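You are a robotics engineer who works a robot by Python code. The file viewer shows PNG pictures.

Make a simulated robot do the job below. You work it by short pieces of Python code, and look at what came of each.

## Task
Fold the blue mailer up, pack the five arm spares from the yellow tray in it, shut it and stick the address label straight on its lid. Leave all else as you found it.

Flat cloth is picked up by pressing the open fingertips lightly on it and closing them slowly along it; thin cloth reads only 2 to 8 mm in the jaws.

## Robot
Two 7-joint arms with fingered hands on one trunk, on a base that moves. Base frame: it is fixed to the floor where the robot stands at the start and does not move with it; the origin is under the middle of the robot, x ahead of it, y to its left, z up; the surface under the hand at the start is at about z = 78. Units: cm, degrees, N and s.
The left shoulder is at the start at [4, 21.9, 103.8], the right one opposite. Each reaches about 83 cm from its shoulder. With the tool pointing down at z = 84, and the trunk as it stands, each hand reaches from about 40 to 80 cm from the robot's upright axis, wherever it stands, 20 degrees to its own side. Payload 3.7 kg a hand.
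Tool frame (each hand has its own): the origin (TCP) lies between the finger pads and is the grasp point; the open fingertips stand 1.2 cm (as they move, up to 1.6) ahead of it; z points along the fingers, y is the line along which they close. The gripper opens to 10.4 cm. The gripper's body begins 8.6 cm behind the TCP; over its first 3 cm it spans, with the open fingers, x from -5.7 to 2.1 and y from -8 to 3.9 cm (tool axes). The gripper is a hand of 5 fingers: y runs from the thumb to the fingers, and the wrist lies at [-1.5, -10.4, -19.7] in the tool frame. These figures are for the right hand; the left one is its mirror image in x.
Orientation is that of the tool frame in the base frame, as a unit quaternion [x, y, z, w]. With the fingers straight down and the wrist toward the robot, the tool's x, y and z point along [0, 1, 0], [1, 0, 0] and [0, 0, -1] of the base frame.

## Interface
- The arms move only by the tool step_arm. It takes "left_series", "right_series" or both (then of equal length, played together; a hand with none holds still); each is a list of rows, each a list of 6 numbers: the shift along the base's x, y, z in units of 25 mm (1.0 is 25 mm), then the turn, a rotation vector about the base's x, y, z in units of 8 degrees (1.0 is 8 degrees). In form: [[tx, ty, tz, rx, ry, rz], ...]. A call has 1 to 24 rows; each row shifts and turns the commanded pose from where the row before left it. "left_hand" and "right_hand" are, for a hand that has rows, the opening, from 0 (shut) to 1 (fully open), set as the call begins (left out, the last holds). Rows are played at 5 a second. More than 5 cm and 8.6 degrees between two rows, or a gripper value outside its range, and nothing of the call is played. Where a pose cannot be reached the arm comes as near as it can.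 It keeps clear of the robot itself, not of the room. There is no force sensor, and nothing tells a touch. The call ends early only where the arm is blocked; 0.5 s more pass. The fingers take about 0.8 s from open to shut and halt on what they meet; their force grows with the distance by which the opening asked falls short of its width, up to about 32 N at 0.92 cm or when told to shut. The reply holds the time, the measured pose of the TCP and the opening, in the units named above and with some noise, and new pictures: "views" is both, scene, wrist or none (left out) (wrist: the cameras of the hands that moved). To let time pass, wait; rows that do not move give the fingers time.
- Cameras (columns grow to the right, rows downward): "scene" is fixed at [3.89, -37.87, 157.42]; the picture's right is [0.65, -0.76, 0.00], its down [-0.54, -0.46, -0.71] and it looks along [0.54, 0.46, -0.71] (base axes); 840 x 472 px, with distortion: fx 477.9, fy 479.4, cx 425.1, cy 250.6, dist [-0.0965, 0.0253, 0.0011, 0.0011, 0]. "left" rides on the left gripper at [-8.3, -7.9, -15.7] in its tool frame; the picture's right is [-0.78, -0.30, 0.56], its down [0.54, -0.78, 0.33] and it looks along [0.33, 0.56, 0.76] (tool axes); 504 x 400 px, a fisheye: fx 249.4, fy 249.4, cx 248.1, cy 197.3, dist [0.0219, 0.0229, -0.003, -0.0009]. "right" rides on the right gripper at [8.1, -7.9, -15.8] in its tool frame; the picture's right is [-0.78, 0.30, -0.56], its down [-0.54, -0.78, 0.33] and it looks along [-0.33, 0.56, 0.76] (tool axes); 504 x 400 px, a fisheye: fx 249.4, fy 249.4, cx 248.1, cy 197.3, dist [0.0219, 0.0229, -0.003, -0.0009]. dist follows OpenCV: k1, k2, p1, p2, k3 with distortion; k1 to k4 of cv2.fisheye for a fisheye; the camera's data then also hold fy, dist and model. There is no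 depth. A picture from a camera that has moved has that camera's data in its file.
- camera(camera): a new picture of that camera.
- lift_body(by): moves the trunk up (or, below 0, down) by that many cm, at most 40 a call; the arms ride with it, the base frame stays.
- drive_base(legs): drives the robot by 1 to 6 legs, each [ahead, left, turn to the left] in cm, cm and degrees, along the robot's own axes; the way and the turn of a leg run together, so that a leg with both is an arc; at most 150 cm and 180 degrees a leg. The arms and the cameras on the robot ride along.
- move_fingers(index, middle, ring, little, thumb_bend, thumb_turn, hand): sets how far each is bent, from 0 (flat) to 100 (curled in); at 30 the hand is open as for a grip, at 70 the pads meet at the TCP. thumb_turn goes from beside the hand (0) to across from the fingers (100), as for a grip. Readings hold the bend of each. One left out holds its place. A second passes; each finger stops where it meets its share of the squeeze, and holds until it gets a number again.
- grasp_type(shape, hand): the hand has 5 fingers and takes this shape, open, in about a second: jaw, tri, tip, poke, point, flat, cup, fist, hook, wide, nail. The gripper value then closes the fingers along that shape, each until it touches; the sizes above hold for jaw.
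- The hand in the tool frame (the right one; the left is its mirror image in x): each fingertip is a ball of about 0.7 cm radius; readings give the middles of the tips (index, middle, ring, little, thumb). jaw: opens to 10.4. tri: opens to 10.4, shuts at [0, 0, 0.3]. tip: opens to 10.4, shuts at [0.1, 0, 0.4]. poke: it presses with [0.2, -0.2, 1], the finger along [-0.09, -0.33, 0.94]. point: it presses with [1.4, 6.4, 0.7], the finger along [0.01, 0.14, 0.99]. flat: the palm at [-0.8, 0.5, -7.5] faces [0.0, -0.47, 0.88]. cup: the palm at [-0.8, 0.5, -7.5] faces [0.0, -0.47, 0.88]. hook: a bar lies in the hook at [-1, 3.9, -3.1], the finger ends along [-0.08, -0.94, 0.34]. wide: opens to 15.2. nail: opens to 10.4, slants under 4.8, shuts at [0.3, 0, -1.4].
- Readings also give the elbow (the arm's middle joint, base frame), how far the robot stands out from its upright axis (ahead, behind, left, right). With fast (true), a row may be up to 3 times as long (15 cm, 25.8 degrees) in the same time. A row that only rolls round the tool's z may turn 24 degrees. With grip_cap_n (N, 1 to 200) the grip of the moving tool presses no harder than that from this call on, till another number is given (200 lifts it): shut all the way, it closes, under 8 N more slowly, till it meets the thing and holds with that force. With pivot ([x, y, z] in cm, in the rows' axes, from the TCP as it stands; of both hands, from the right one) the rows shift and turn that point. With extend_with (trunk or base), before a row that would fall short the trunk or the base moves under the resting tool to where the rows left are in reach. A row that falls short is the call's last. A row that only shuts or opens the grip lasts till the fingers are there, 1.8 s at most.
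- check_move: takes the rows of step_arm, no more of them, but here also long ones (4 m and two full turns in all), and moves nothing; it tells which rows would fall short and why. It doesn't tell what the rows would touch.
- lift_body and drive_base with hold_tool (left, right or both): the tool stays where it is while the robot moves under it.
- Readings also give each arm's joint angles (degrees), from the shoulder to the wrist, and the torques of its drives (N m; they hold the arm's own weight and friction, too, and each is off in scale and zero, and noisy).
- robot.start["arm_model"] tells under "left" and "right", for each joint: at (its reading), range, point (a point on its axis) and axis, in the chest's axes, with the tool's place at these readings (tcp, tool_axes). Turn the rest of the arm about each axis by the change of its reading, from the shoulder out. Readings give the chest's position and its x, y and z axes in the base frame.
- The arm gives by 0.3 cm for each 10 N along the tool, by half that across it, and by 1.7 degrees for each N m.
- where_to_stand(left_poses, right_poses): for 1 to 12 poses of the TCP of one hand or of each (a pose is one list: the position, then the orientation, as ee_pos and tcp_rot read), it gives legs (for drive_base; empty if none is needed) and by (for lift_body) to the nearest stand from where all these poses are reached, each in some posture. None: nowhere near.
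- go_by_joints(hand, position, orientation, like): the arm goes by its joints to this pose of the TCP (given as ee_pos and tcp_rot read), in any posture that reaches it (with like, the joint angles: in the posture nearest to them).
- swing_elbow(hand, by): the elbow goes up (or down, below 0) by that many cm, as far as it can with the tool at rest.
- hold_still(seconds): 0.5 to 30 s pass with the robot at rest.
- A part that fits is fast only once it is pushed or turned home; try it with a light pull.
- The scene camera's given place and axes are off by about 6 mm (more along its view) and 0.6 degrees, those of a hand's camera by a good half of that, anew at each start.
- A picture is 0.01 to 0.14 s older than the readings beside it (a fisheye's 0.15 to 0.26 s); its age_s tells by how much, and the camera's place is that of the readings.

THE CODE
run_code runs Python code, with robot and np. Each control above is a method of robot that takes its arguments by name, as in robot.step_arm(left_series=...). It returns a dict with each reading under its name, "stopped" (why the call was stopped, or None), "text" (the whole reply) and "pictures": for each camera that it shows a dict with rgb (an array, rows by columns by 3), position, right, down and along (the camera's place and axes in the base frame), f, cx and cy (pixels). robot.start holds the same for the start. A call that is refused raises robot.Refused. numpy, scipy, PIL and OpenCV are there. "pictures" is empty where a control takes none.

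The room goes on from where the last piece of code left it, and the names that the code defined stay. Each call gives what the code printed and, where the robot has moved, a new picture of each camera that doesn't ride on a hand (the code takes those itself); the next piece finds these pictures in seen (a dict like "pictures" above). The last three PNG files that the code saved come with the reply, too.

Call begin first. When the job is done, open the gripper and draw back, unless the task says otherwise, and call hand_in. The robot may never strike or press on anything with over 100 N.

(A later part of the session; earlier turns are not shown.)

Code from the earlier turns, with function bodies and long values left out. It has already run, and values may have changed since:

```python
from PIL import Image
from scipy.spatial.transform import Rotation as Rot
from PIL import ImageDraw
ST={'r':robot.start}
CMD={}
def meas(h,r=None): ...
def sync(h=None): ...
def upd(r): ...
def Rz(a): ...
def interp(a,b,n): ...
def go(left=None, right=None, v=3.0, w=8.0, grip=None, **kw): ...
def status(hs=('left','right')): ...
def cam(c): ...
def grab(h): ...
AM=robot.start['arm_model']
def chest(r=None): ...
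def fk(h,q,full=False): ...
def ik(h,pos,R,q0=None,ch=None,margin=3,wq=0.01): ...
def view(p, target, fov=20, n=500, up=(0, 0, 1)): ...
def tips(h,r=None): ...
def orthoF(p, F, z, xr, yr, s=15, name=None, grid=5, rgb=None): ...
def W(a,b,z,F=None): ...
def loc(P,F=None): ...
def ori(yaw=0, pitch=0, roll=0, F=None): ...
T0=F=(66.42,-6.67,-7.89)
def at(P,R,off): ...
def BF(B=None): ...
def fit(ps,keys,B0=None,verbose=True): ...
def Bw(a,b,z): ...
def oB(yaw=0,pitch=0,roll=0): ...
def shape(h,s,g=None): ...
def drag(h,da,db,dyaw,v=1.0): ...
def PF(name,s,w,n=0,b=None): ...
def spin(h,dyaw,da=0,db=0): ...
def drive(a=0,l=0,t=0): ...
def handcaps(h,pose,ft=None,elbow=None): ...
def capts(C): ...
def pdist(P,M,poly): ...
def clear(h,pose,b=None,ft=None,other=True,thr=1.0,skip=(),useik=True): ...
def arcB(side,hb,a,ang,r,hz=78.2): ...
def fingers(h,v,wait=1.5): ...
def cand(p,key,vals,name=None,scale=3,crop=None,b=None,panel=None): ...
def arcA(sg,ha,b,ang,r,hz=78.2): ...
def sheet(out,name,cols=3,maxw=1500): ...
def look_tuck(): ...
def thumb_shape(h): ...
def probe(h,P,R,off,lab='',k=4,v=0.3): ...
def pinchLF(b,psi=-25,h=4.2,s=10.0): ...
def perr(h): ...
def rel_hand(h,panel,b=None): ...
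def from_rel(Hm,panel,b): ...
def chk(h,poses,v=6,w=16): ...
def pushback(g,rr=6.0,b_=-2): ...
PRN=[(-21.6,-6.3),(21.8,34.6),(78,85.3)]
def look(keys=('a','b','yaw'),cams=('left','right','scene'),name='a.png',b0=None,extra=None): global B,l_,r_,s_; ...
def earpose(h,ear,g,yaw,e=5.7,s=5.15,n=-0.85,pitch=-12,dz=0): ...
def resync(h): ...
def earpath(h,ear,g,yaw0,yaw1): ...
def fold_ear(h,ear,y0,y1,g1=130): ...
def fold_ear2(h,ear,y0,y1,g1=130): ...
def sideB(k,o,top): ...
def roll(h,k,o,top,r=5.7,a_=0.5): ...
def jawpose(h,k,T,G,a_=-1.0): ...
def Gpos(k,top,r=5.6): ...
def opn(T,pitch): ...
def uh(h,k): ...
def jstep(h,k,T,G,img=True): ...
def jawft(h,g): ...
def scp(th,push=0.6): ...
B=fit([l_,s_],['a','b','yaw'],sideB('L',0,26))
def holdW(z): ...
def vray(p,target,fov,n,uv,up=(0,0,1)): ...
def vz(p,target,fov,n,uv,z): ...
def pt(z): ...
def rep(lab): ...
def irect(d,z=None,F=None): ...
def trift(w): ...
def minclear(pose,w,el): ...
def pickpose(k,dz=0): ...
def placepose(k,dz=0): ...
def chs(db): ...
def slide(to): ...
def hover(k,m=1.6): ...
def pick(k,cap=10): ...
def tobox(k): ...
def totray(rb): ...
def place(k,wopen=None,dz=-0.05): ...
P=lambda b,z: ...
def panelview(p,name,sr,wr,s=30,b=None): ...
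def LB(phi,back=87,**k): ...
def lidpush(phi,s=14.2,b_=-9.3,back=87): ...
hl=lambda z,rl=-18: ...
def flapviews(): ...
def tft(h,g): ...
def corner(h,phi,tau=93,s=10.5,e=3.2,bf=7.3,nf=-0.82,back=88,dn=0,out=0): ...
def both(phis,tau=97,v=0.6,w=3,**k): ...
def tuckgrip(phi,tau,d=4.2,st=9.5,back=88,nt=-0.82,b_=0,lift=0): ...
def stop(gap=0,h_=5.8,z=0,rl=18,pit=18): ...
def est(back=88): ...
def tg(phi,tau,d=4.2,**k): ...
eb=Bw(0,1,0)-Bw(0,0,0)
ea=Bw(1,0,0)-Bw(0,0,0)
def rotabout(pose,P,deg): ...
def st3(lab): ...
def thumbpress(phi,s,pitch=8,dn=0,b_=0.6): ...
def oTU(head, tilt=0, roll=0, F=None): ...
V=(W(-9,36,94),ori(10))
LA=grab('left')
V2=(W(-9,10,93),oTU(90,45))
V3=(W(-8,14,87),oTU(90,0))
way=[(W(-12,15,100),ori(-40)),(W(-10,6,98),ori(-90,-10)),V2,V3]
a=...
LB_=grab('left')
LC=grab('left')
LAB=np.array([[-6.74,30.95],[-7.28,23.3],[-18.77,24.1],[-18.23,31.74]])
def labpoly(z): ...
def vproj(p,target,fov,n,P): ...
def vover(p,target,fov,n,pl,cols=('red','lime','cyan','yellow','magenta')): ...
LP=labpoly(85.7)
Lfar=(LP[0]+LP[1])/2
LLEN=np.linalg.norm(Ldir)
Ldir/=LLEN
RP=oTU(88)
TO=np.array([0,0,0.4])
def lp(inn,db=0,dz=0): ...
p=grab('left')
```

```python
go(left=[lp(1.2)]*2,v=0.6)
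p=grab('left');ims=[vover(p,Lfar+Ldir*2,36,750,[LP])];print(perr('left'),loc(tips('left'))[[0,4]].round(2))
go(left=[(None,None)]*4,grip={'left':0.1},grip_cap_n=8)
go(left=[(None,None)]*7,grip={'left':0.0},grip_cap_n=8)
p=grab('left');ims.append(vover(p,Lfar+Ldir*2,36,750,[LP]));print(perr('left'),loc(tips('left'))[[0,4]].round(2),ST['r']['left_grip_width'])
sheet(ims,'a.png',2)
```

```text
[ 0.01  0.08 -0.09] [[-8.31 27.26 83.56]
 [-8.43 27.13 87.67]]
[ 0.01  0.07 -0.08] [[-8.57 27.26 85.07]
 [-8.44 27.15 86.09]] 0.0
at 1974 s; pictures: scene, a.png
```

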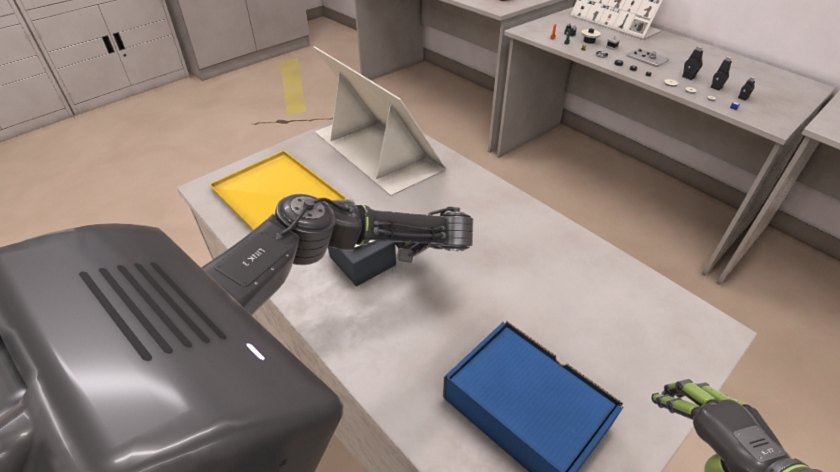

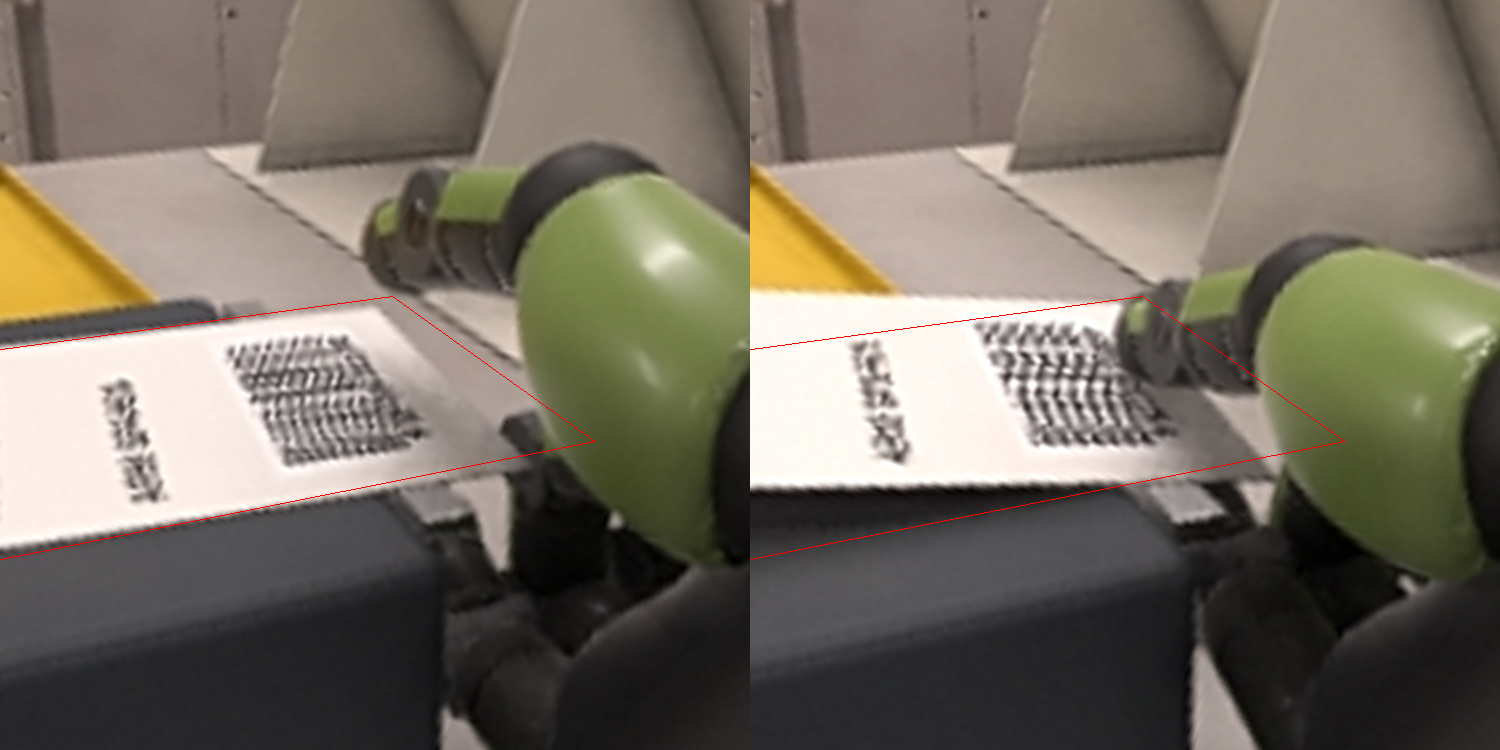

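```python
go(left=[lp(0.9,0,0.8),lp(-0.5,0,4),lp(-0.5,-3,8)],v=0.7)
p=grab('left');print(ST['r']['left_grip_width'],ST['r']['left_fingertips'])
Image.fromarray(p['rgb']).resize((1260,1000),Image.LANCZOS).save('a.png')
PTOP=[LA['position']+(W(a,b,85.2)-LA['position'])*0.984 for a,b in((-9.95,33.2),(-10.75,21.45),(-21.55,22.25),(-20.7,34.0),(-9.95,33.2))]
vover(p,W(-14,27,86),50,800,[np.array(PTOP)]).save('b.png')
```

```text
0.0 [[-0.21, 0.55, 0.39], [0.91, -0.36, -5.92], [2.5, -0.47, -6.62], [3.69, -0.62, -7.11], [-0.08, -0.47, 0.28]]
at 1978 s; pictures: scene, a.png, b.png
```

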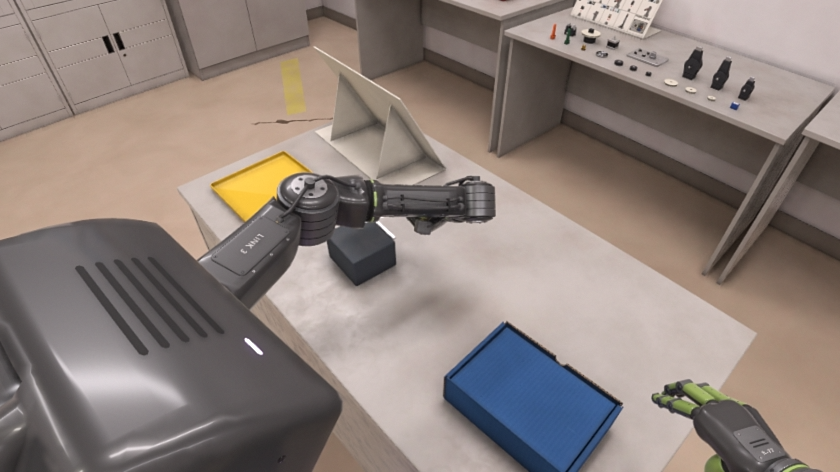

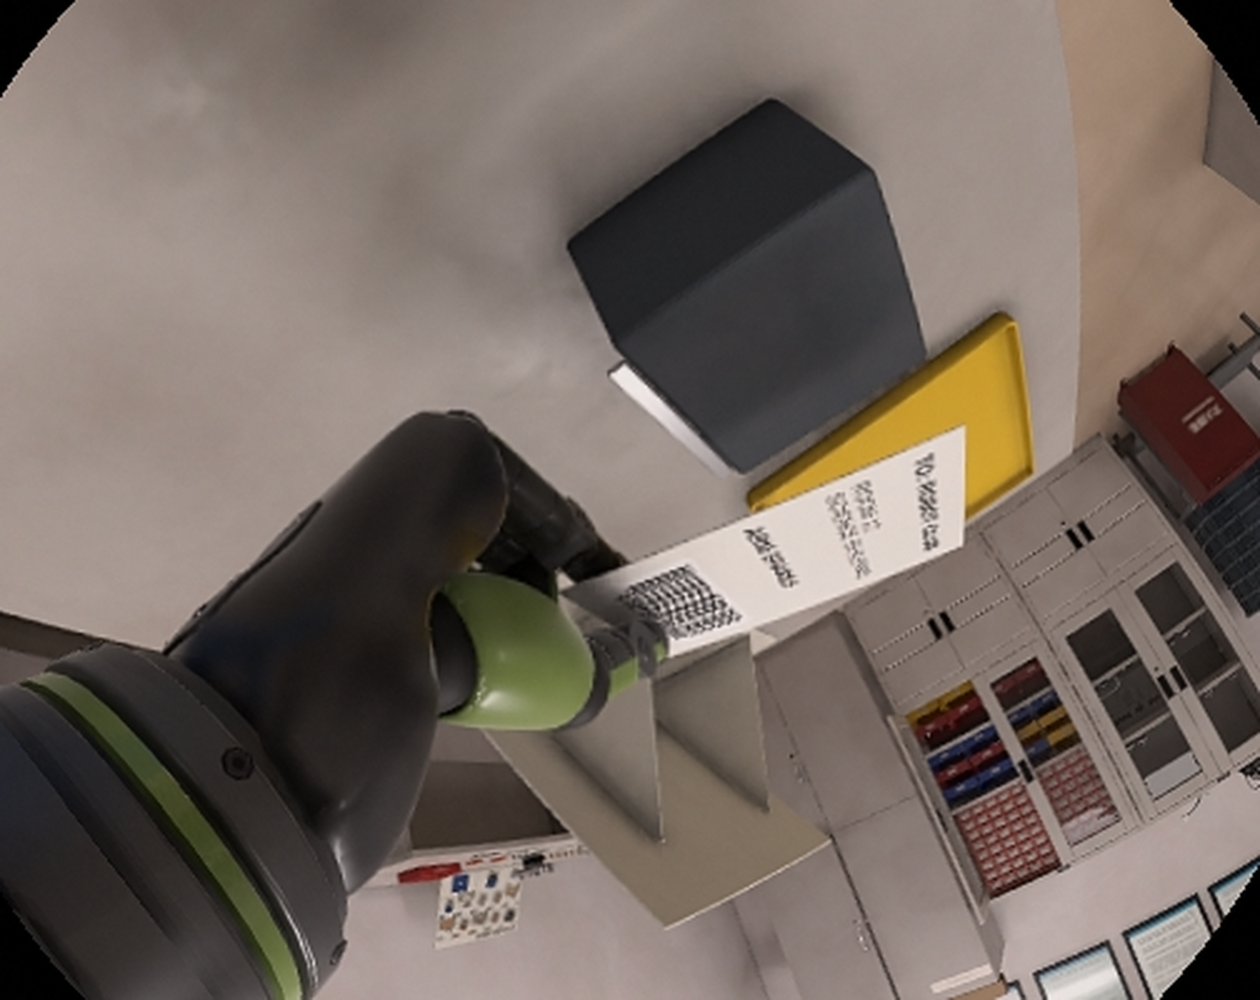

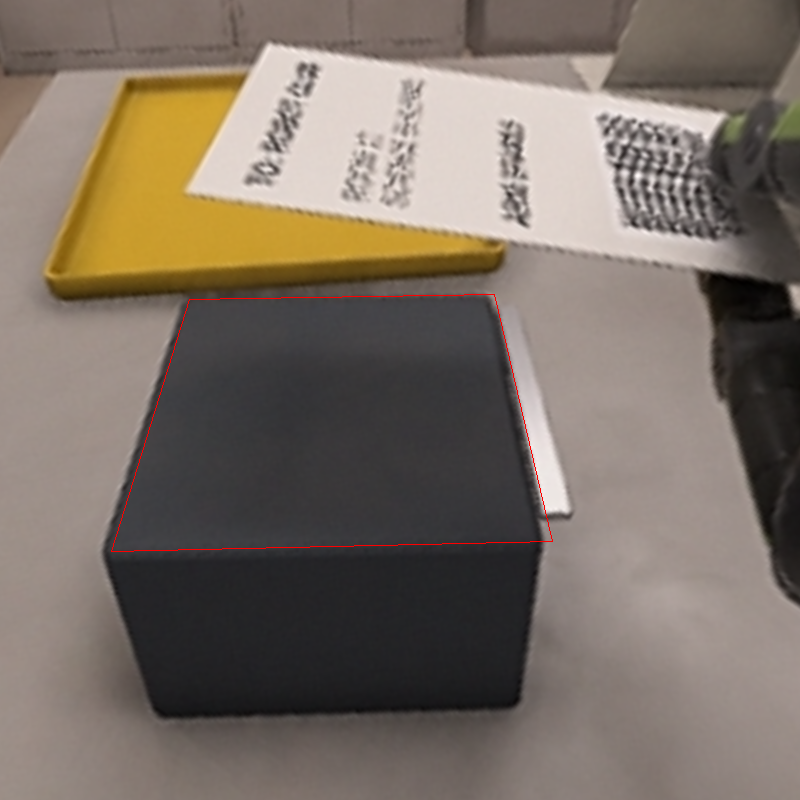

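```python
LAB0=p
def oL(head,roll,tilt=0): return oTU(head,tilt,roll,BF())
Rf=oL(-90,-43);print((Rz(-BF()[2])*Rf).as_matrix().round(2))
way=[(W(-12,20,98),oTU(70,10)),(W(-12,10,100),oTU(30,20)),(W(-13,-2,100),oTU(-15,20)),(W(-16,-12,100),oTU(-55,15,-10)),(Bw(-3.2,0,97),oL(-90,-30))]
chk('left',way+[(Bw(-3.2,0,90.6),Rf)])
a=CMD['left'];q=None
for w_ in way+[(Bw(-3.2,0,90.6),Rf)]:
    for pz in interp(a,w_,3):
        q,e1,e2,J=ik('left',*pz,q0=q)
    print(q.round(),round(e1,1),loc(J[3]).round(),clear('left',w_,useik=False,thr=1));a=w_
```

```text
[[-0.73 -0.68  0.  ]
 [-0.    0.   -1.  ]
 [ 0.68 -0.73 -0.  ]]
left hand would fall short: row 11, 12, 13, 14, 15, 16 (row 11: joint 7 at its end (1 is at the shoulder); short by 0.4 cm and 2.0 degrees; another posture of the arm reaches the last pose; with extend_with the robot looks for a place from which the rows are in reach)
left fingertips at the last pose, as now bent (base frame): [[43.1, -25.6, 90.0], [43.3, -19.3, 91.4], [42.3, -18.5, 92.6], [41.6, -17.9, 93.5], [43.7, -25.5, 90.9]]
[  92.   47.  -97.   94.   52. -104.  -67.] 0.0 [-38.  23. 114.] []
[ 96.  54. -92. 113.  62. -91. -91.] 0.0 [-41.  25. 116.] []
[  96.   56.  -90.  121.   69.  -71. -126.] 0.0 [-42.  26. 115.] []
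[  78.   54.  -71.  116.   90.  -63. -169.] 0.4 [-41.  25. 110.] []
[  40.   23.  -27.  110.   86.  -91. -169.] 1.3 [-41.  13.  92.] []
[  32.   18.  -23.  102.   87.  -97. -169.] 1.9 [-43.  10.  89.] []
at 1978 s; pictures: scene
```

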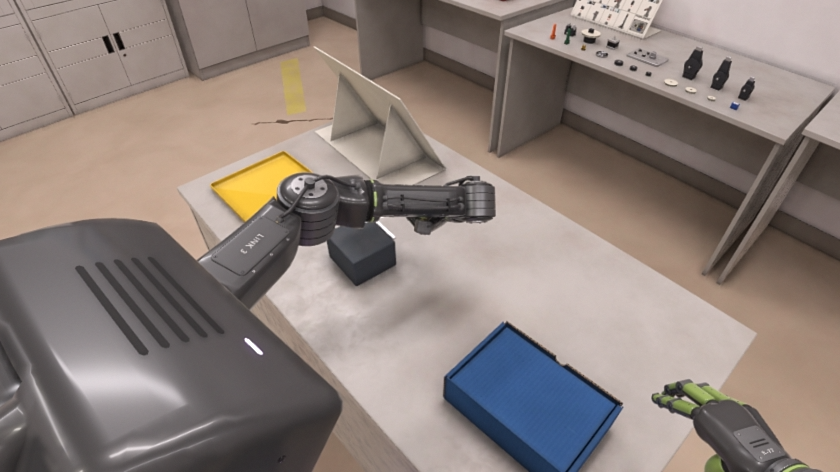

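```python
rng=np.random.default_rng(0)
lo,hi=np.array(AM['left']['range']).T
ch0=chest();tgt=(Bw(-3.2,0,90.6),Rf)
def sols(h,pose,c,n=25):
    lo,hi=np.array(AM[h]['range']).T;o=[]
    for i in range(n):
        q,e1,e2,J=ik(h,*pose,q0=lo+(hi-lo)*rng.random(7),ch=c)
        if e1<0.1 and e2<0.5: o.append((min((q-lo).min(),(hi-q).min()),q.round().astype(int).tolist(),loc(J[3]).round().astype(int).tolist()))
    return sorted(o,reverse=True)
for db,dz in ((0,0),(12,0),(-12,0),(0,-10),(0,9)):
    c=(ch0[0]+(W(0,db,dz)-W(0,0,0)),ch0[1]);s=sols('left',tgt,c,30)
    print(db,dz);
    for br in (1,-1):
        for x in [x for x in s if np.sign(x[1][5])==br][:3]: print('   ',round(x[0]),x[1],x[2])
P_,A_,pts,axs=fk('left',np.array(ST['r']['left_joint angles']),True);print((A_.T@axs[6]).round(2))
```

```text
0 0
    44 [59, 36, -68, 85, -53, 71, -31] [-38, 18, 100]
    32 [45, 28, -45, 85, -69, 83, -24] [-40, 15, 94]
    27 [42, 25, -39, 85, -74, 88, -22] [-40, 13, 93]
    10 [34, 11, -17, 85, 88, -105, 160] [-42, 6, 89]
    3 [104, 24, -144, 85, -161, -57, 101] [-32, 12, 119]
12 0
    44 [69, 21, -84, 79, -47, 56, -29] [-33, 22, 103]
    43 [81, 20, -103, 79, -26, 49, -41] [-31, 22, 108]
    41 [83, 20, -106, 79, -22, 48, -44] [-31, 22, 109]
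    24 [73, 21, -91, 79, 140, -53, 147] [-32, 22, 105]
    22 [69, 21, -85, 79, 134, -56, 150] [-33, 22, 103]
    10 [35, -10, -15, 79, 68, -105, 160] [-42, 7, 89]
-12 0
    43 [82, 50, -104, 83, -25, 72, -56] [-40, 12, 110]
    37 [66, 50, -80, 83, -39, 78, -46] [-41, 12, 105]
    32 [55, 48, -63, 82, -48, 83, -40] [-42, 11, 101]
    7 [34, 28, -17, 82, 102, -108, 152] [-44, 3, 91]
    5 [102, -15, 140, 83, -101, -110, 60] [-30, -18, 119]
    4 [34, 25, -13, 82, 100, -111, 153] [-44, 2, 91]
0 -10
    50 [90, 40, -97, 91, -26, 62, -35] [-36, 20, 103]
    48 [77, 40, -79, 91, -40, 67, -25] [-36, 20, 98]
    39 [64, 36, -59, 91, -54, 76, -17] [-37, 18, 93]
    15 [73, 39, -73, 91, 136, -70, 157] [-36, 19, 97]
    3 [95, 39, -105, 91, 161, -60, 140] [-35, 19, 105]
    3 [55, 29, -43, 91, 116, -86, 169] [-37, 15, 88]
0 9
    46 [53, 32, -73, 74, -53, 69, -44] [-38, 16, 106]
    42 [49, 30, -65, 74, -59, 73, -41] [-39, 15, 104]
    37 [43, 27, -54, 74, -67, 78, -38] [-40, 14, 102]
    30 [42, 27, -52, 74, 111, -79, 142] [-41, 14, 102]
    3 [91, 20, -144, 74, -161, -57, 94] [-31, 10, 121]
    3 [75, 31, -111, 74, 161, -57, 118] [-34, 16, 114]
[-0.  -0.6 -0.8]
at 1978 s; pictures: none, as the robot has not moved
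```

```python
S0_=(W(-12,16,103),oTU(75,0));E0=(Bw(-2,6,103),oL(-75,-15))
qs=ik('left',*S0_)[0];qe,e1,e2,J=ik('left',*E0,q0=[70,40,-80,85,-40,65,-35]);print(qs.round(),qe.round(),e1,e2)
c,C=chest()
for t in np.linspace(0,1,9):
    P,A=fk('left',qs+(qe-qs)*t,True)[:2];pos=C@P+c;Rm=Rot.from_matrix(C@A)
    print(loc(pos).round(),loc(pos+Rm.apply([-10,-2,0])).round(),(Rz(-T0[2])*Rm).apply([0,0,1]).round(2),clear('left',(pos,Rm),useik=False))
chk('left',[S0_])
```

```text
[ 101.   37. -107.   91.   56. -112.  -58.] [ 84.  58. -83. 115. -62.  46. -19.] 0.003107922659515908 0.019649555576322968
[-12.  16. 103.] [-22.  19. 105.] [0.26 0.97 0.  ] []
[ -5.  13. 103.] [-13.  18. 101.] [0.5  0.87 0.01] []
[  1.   8. 106.] [ -5.  15. 101.] [0.72 0.69 0.1 ] []
[  3.   2. 110.] [  1.  10. 104.] [0.87 0.42 0.26] []
[  2.  -5. 114.] [  4.   3. 108.] [0.91 0.1  0.41] []
[ -3. -12. 116.] [  3.  -5. 111.] [ 0.82 -0.25  0.51] []
[ -9. -16. 114.] [ -1. -10. 111.] [ 0.66 -0.58  0.48] []
[-15. -18. 110.] [ -6. -13. 108.] [ 0.47 -0.83  0.3 ] []
[-20. -16. 103.] [-10. -12. 102.] [ 0.33 -0.95  0.  ] []
every row is in reach
left fingertips at the last pose, as now bent (base frame): [[56.8, 11.4, 102.4], [55.3, 5.1, 103.3], [56.5, 3.9, 103.4], [57.4, 2.9, 103.6], [56.9, 11.2, 103.5]]
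at 1978 s; pictures: scene
```

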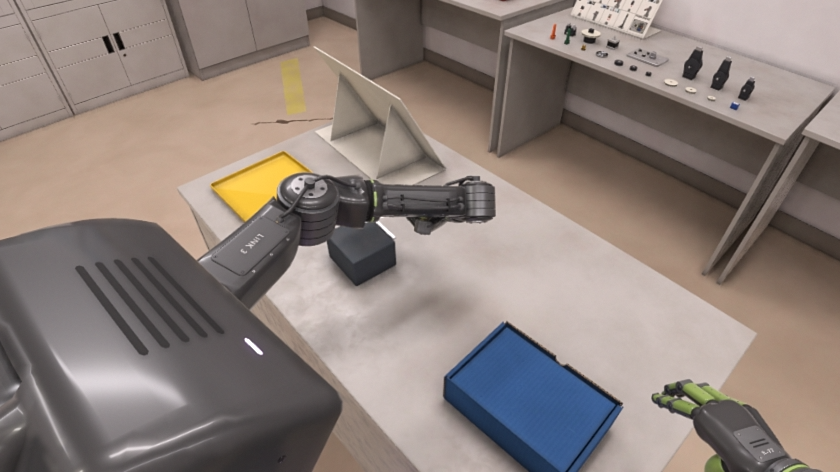

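```python
S0_=(W(-11,18,101),oTU(75,8))
go(left=S0_,v=2,w=6)
qs=np.array(ST['r']['left_joint angles']);print(qs)
c,C=chest()
for t in (0.5,1.0):
    qm=qs+(qe-qs)*t;P,A=fk('left',qm,True)[:2];pos=C@P+c;Rm=Rot.from_matrix(C@A)
    try:
        r=upd(robot.go_by_joints(hand='left',position=pos.tolist(),orientation=Rm.as_quat().tolist(),like=qm.tolist()));sync('left');print(r['stopped'],r['left_joint angles'],loc(CMD['left'][0]).round(1))
    except robot.Refused as e:
        print('refused',e);break
p=grab('left');r_=cam('right')
sheet([Image.fromarray(q['rgb']).resize((756,600),Image.LANCZOS) for q in (p,r_)],'a.png',2)
```

```text
[  97.3   40.9  -98.3   88.    55.9 -109.   -64.3]
None [94.4, 49.5, -94.8, 101.7, -4.0, -32.3, -38.4] [  2.7  -2.3 115.2]
None [83.2, 58.3, -82.9, 115.0, -63.1, 44.9, -19.0] [-19.5 -15.5 102.5]
at 1985 s; pictures: scene, a.png
```

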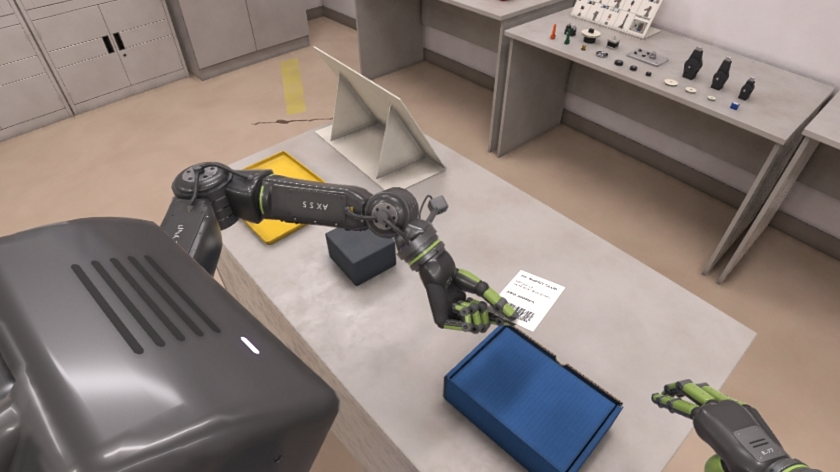

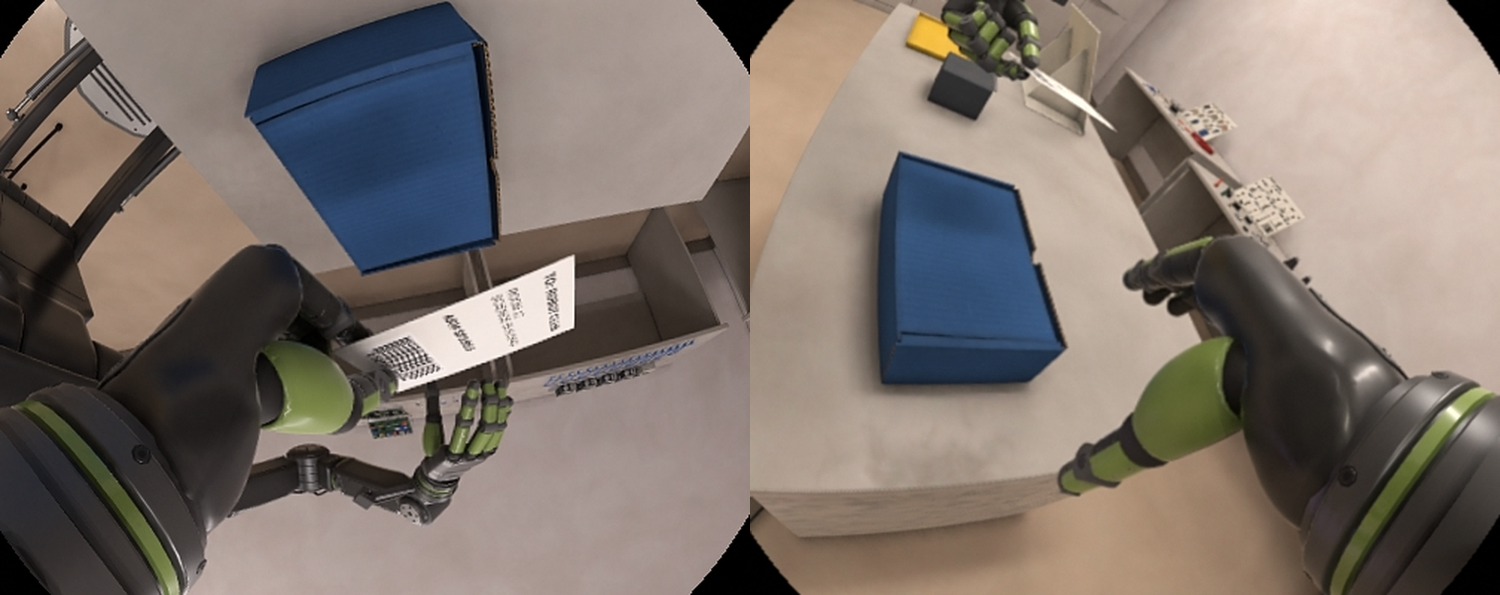

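```python
shape('right','tip',0.3)
B.update(lid=93,back=88,tuck=88,front=87)
H1=(Bw(-3.2,0,94),Rf);RV=(Bw(7,-9,97),oB(90,5))
print(clear('left',H1,thr=1,other=RV),clear('right',RV,other=H1),ik('right',*RV)[:3])
go(left=H1,right=RV,v=2,w=5)
l_=grab('left');r_=cam('right');s_=cam('scene');status()
sheet([view(l_,Bw(1,0,88),62,750),view(r_,Bw(0,0,88),62,750)],'a.png',2)
Image.fromarray(view(s_,Bw(0,0,88),22,900)).save('b.png')
```

```text
[] [] (array([ 76.72,  24.96, -57.98,  63.08, 103.1 , -85.81, -58.62]), np.float64(0.004110471866533878), np.float64(0.014051752694710037))
left pos [ 43.28 -25.23  93.92] err [-0.04  0.05 -0.08] rerr [-0.1  0.  -0.3] q [70.7, 38.8, -81.6, 88.4, -41.7, 65.1, -32.8] elb [32.75, 17.42, 105.22] w 0.0 bend [70.0, 100.0, 100.0, 100.0, 70.0, 100.0]
right pos [ 52.63 -34.61  97.4 ] err [-0.27  0.34  0.4 ] rerr [-0.1  0.2 -0. ] q [76.4, 25.7, -57.2, 65.7, 102.7, -85.9, -56.6] elb [27.07, -56.66, 107.69] w 3.11 bend [58.0, 93.0, 95.0, 96.0, 59.0, 100.0]
at 1992 s; pictures: scene, a.png, b.png
```

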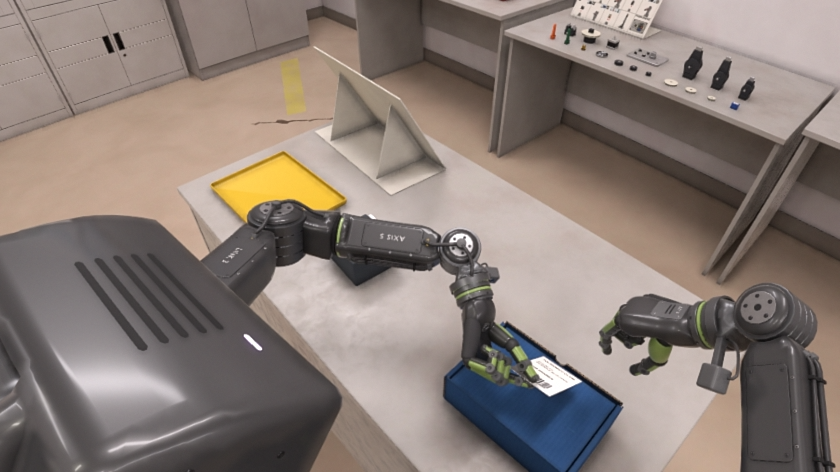

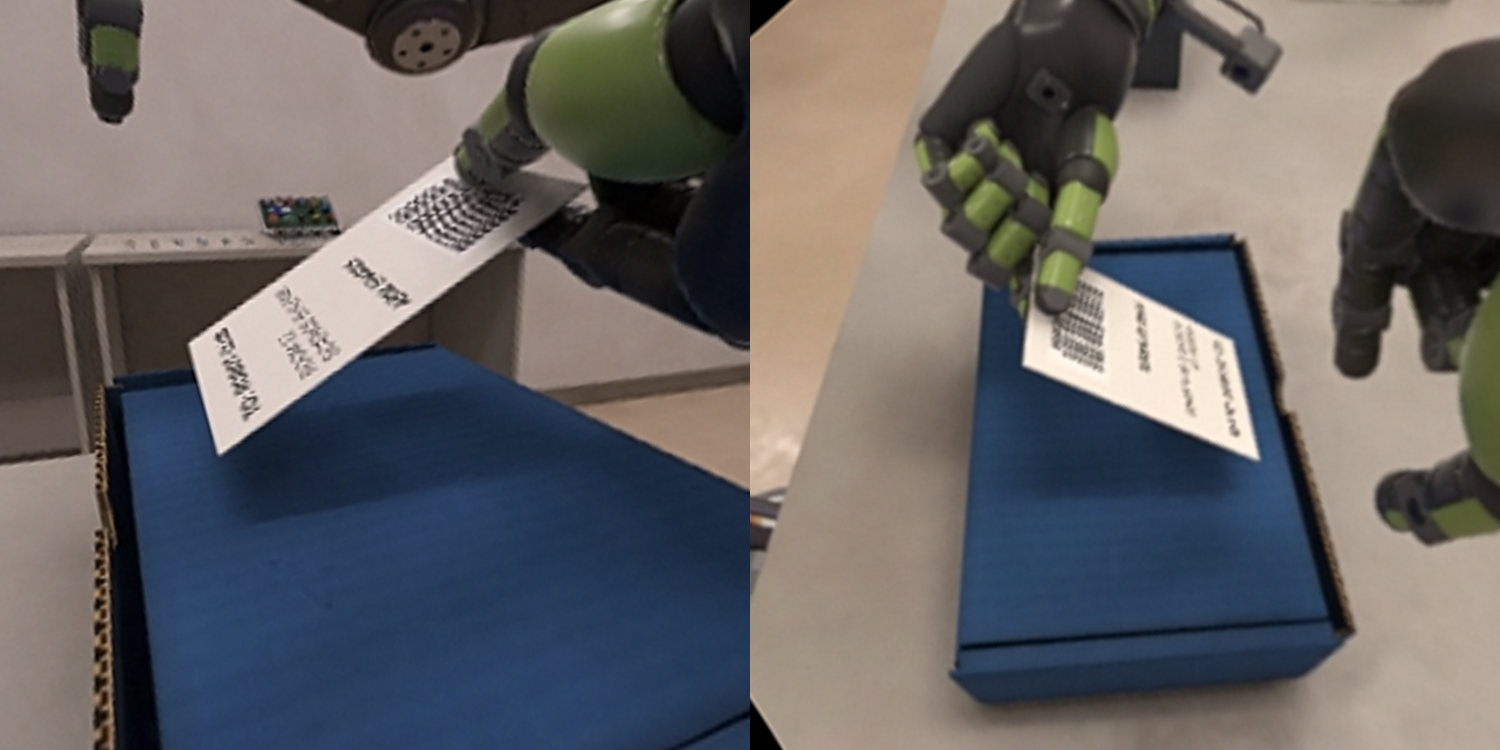

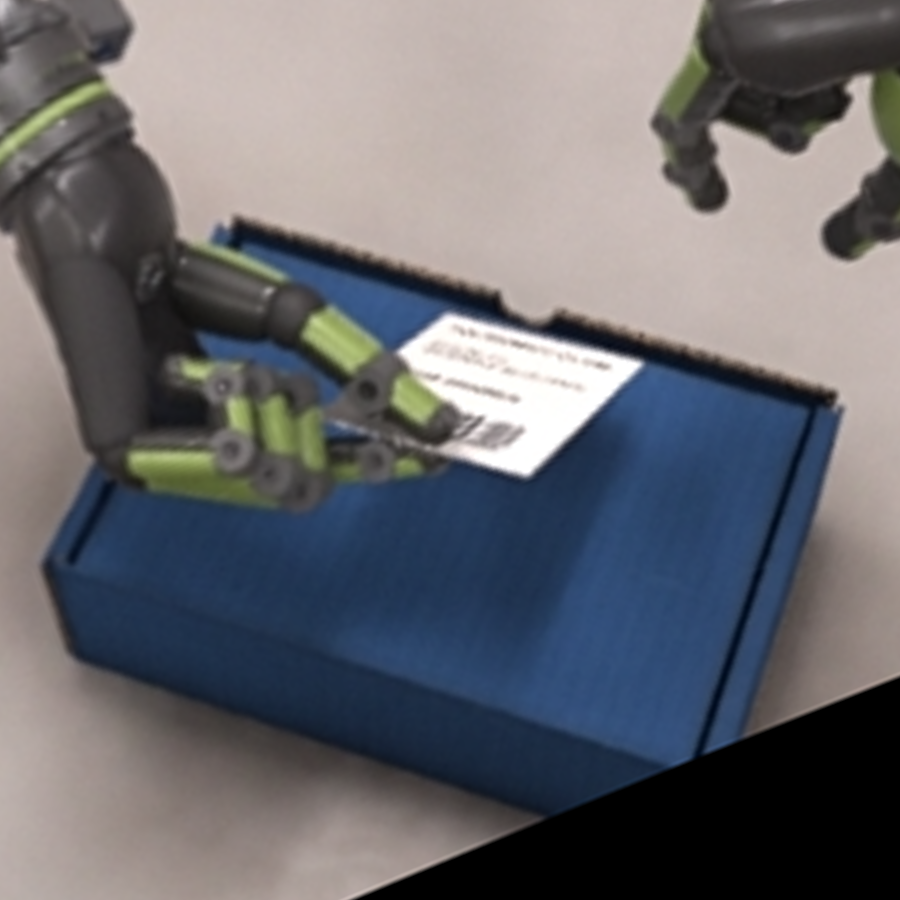

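```python
status()
```

```text
left pos [ 43.28 -25.23  93.92] err [-0.04  0.05 -0.08] rerr [-0.1  0.  -0.3] q [70.7, 38.8, -81.6, 88.4, -41.7, 65.1, -32.8] elb [32.75, 17.42, 105.22] w 0.0 bend [70.0, 100.0, 100.0, 100.0, 70.0, 100.0]
right pos [ 52.63 -34.61  97.4 ] err [-0.27  0.34  0.4 ] rerr [-0.1  0.2 -0. ] q [76.4, 25.7, -57.2, 65.7, 102.7, -85.9, -56.6] elb [27.07, -56.66, 107.69] w 3.11 bend [58.0, 93.0, 95.0, 96.0, 59.0, 100.0]
at 1992 s; pictures: none, as the robot has not moved
```

```python
l_=cam('left'); r_=cam('right'); s_=cam('scene')
Image.fromarray(view(l_,Bw(1,0,88),62,900)).save('a.png')
Image.fromarray(view(r_,Bw(0,0,88),62,900)).save('b.png')
Image.fromarray(view(s_,Bw(0,0,88),22,900)).save('c.png')
for p in (l_,r_,s_): print(loc(p['position'],BF()))
```

```text
[ 8.21 16.35 93.34]
[ -1.54 -17.79 112.62]
[-40.57 -14.28 156.79]
at 1992 s; pictures: a.png, b.png, c.png
```

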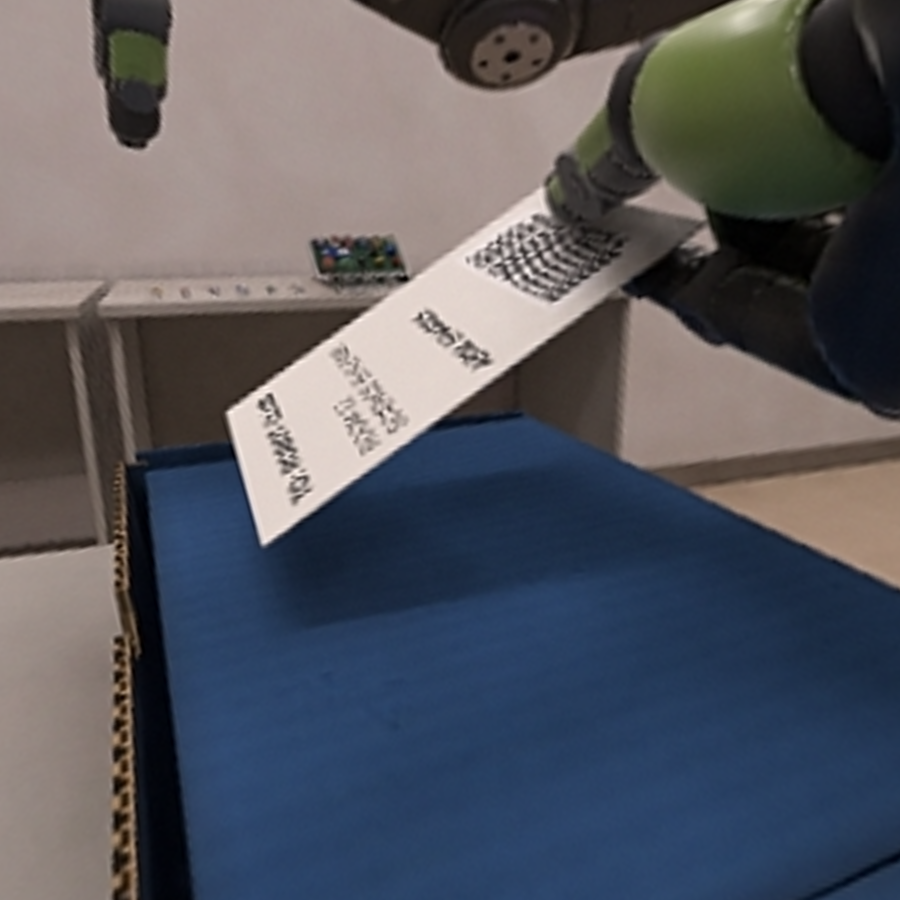

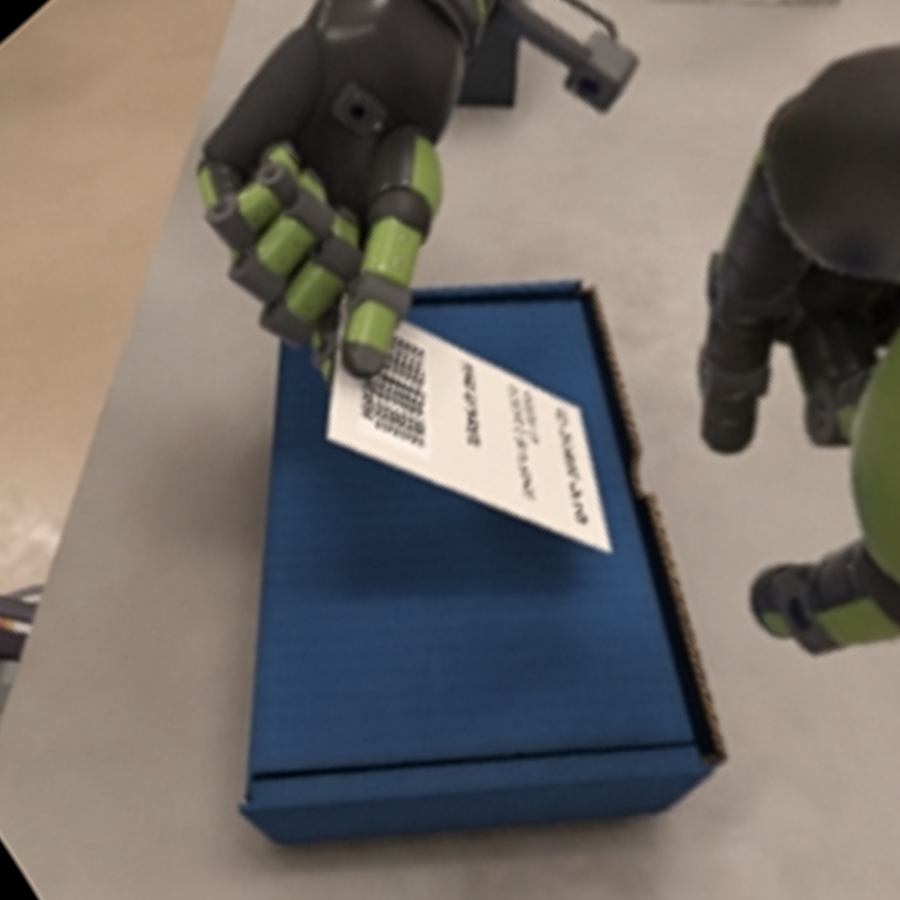

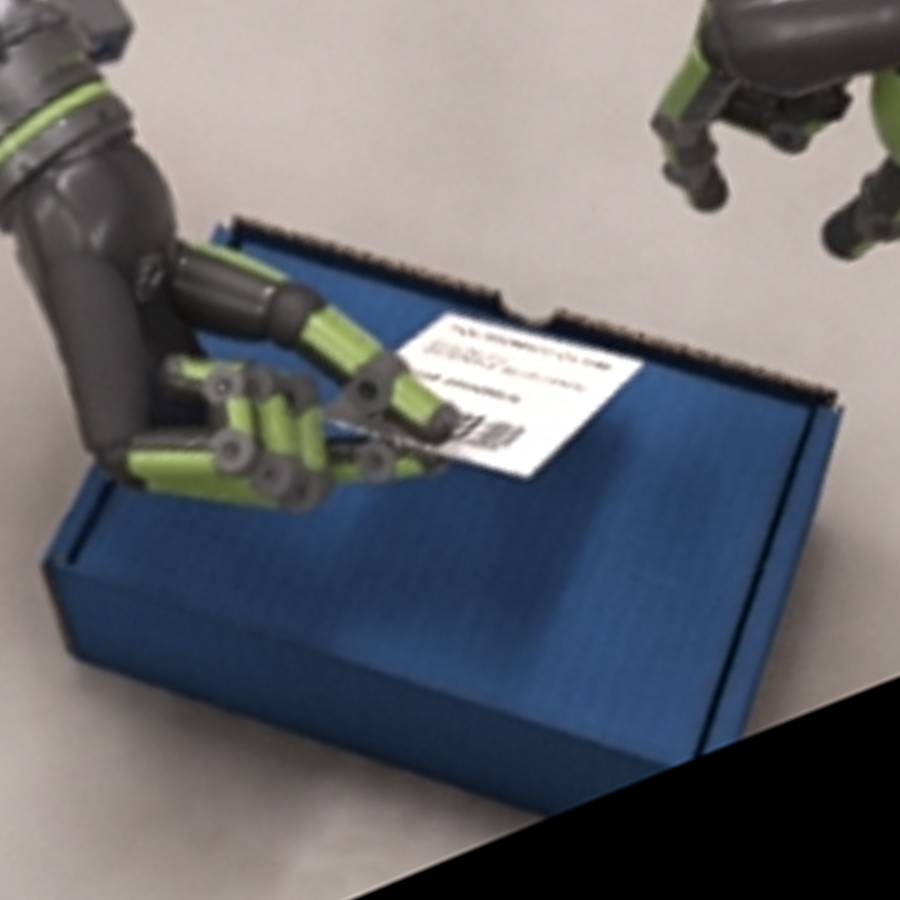

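```python
def tri_(rays):
    A=np.zeros((3,3));b=np.zeros(3)
    for o,v,w in rays:
        M=(np.eye(3)-np.outer(v,v))*w;A+=M;b+=M@o
    P=np.linalg.solve(A,b);return P,[round(float(np.linalg.norm(np.cross(P-o,v))),2) for o,v,w in rays]
VL=lambda uv:(l_['position'],vray(l_,Bw(1,0,88),62,900,uv),1)
VR=lambda uv:(r_['position'],vray(r_,Bw(0,0,88),62,900,uv),1)
VS=lambda uv:(s_['position'],vray(s_,Bw(0,0,88),22,900,uv),0.5)
C={}
for k,rs in dict(FL=[VL((264,546)),VR((578,406)),VS((447,313))],FR=[VL((226,413)),VR((611,552)),VS((644,361))],NR=[VL((545,187)),VR((328,438)),VS((527,478))],NL=[VL((706,221)),VS((325,418))],
    lidFR=[VL((146,472)),VR((696,741)),VS((815,408))],lidBR=[VR((254,773)),VS((697,757))],lidFL=[VR((577,297)),VS((232,246))]).items():
    P,e=tri_(rs);C[k]=loc(P,BF());print(k,np.round(C[k],2),e)
for a,b in (('FL','FR'),('NL','NR'),('FL','NL'),('FR','NR'),('lidFL','lidFR'),('lidFR','lidBR')):
    d=C[a]-C[b];print(a,b,np.round(d,2),round(np.linalg.norm(d),2))
print(loc(tips('left'),BF()).round(2))
```

```text
FL [ 5.96  2.32 87.25] [0.1, 0.13, 0.12]
FR [ 5.6  -5.32 88.21] [0.06, 0.11, 0.12]
NR [-3.97 -4.01 94.48] [0.09, 0.08, 0.04]
NL [-3.54  3.17 93.46] [0.07, 0.14]
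lidFR [  7.89 -11.39  84.91] [0.03, 0.08, 0.19]
lidBR [ -7.52 -11.36  86.11] [0.02, 0.03]
lidFL [ 7.88 11.73 84.88] [0.02, 0.05]
FL FR [ 0.36  7.64 -0.96] 7.71
NL NR [ 0.43  7.18 -1.02] 7.27
FL NL [ 9.5  -0.85 -6.2 ] 11.38
FR NR [ 9.56 -1.31 -6.27] 11.51
lidFL lidFR [-0.02 23.12 -0.03] 23.12
lidFR lidBR [15.42 -0.03 -1.21] 15.46
[[-3.42 -0.39 93.37]
 [-3.64  5.97 94.79]
 [-4.72  6.68 95.95]
 [-5.49  7.18 96.87]
 [-2.87 -0.13 94.29]]
at 1992 s; pictures: none, as the robot has not moved
```

```python
from scipy.spatial.transform import Rotation as Rot
Pm=np.array([C[k] for k in ('FL','FR','NR','NL')]);M0=np.array([[5.7,3.75,0],[5.7,-3.75,0],[-5.7,-3.75,0],[-5.7,3.75,0]])
cen=Pm.mean(0);RL,_=Rot.align_vectors(Pm-cen,M0)
print(cen,RL.as_matrix().round(3),(RL.apply(M0)+cen-Pm).round(2))
Rb=Rot.from_matrix(np.c_[ea,eb,[0,0,1]])
RLw=Rb*RL;cenw=Bw(*cen)
p0,R0=CMD['left']
LABR=R0.inv()*RLw;LABP=R0.inv().apply(cenw-p0)
def labpose(a,b,z,slope,yaw=0,tw=0):
    # far-edge middle at (a,b,z)
    RLn=Rb*Rot.from_euler('z',yaw,degrees=True)*Rot.from_euler('y',slope,degrees=True)*Rot.from_euler('x',tw,degrees=True)
    c=Bw(a,b,z)-RLn.apply([5.7,0,0]);R=RLn*LABR.inv();return (c-R.apply(LABP),R)
for sl in (33,30,27):
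  for z in (87,85.2):
    P=labpose(5.7,0.17,z,sl);print(sl,z,loc(P[0],BF()).round(2),clear('left',P,thr=2.5,other=False))
```

```text
[ 1.01 -0.96 90.85] [[ 0.83  0.04  0.55]
 [-0.1   0.99  0.08]
 [-0.54 -0.12  0.83]] [[-0.05 -0.14  0.03]
 [ 0.01  0.07  0.  ]
 [ 0.08 -0.09 -0.06]
 [-0.04  0.16  0.03]]
33 87 [-3.34  0.6  93.3 ] []
33 85.2 [-3.34  0.6  91.5 ] []
30 87 [-3.66  0.6  92.82] []
30 85.2 [-3.66  0.6  91.02] [('lid', 'f0', 2.4)]
27 87 [-3.95  0.6  92.32] []
27 85.2 [-3.95  0.6  90.52] [('lid', 'f0', 1.8)]
at 1992 s; pictures: none, as the robot has not moved
```

```python
P=labpose(5.7,0.17,87.0,28);print(clear('left',P,thr=2.0))
go(left=P,v=0.8,w=3)
upd(robot.hold_still(seconds=0.6))
l_=cam('left'); r_=cam('right'); s_=cam('scene');status()
def labcorners(pose=None):
    p,R=pose or meas('left',ST['r']);return (R*LABR).apply(M0)+p+R.apply(LABP)
def shots(mark=True):
    for nm,p,t,f in (('a.png',l_,Bw(1,0,88),62),('b.png',r_,Bw(0,0,88),62),('c.png',s_,Bw(0,0,88),22)):
        im=Image.fromarray(view(p,t,f,900));d=ImageDraw.Draw(im)
        if mark:
            for u,v in vproj(p,t,f,900,labcorners()): d.ellipse([u-2,v-2,u+2,v+2],fill=(255,0,0))
        im.save(nm)
        print(nm,vproj(p,t,f,900,labcorners()).round(0).tolist())
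shots()
```

```text
[]
left pos [ 42.57 -24.58  92.42] err [-0.14  0.06 -0.07] rerr [ 0.   0.1 -0.3] q [74.2, 41.6, -85.6, 95.9, -50.3, 59.0, -25.6] elb [32.55, 18.46, 107.11] w 0.0 bend [70.0, 100.0, 100.0, 100.0, 70.0, 100.0]
right pos [ 52.62 -34.6   97.38] err [-0.28  0.35  0.38] rerr [-0.1  0.2 -0. ] q [76.4, 25.7, -57.2, 65.8, 102.7, -85.9, -56.6] elb [27.07, -56.66, 107.69] w 3.11 bend [58.0, 93.0, 95.0, 96.0, 59.0, 100.0]
a.png [[295.0, 591.0], [265.0, 460.0], [588.0, 259.0], [750.0, 299.0]]
b.png [[565.0, 385.0], [596.0, 529.0], [321.0, 468.0], [326.0, 309.0]]
c.png [[400.0, 314.0], [592.0, 372.0], [504.0, 522.0], [288.0, 454.0]]
at 1995 s; pictures: scene, a.png, b.png, c.png
```

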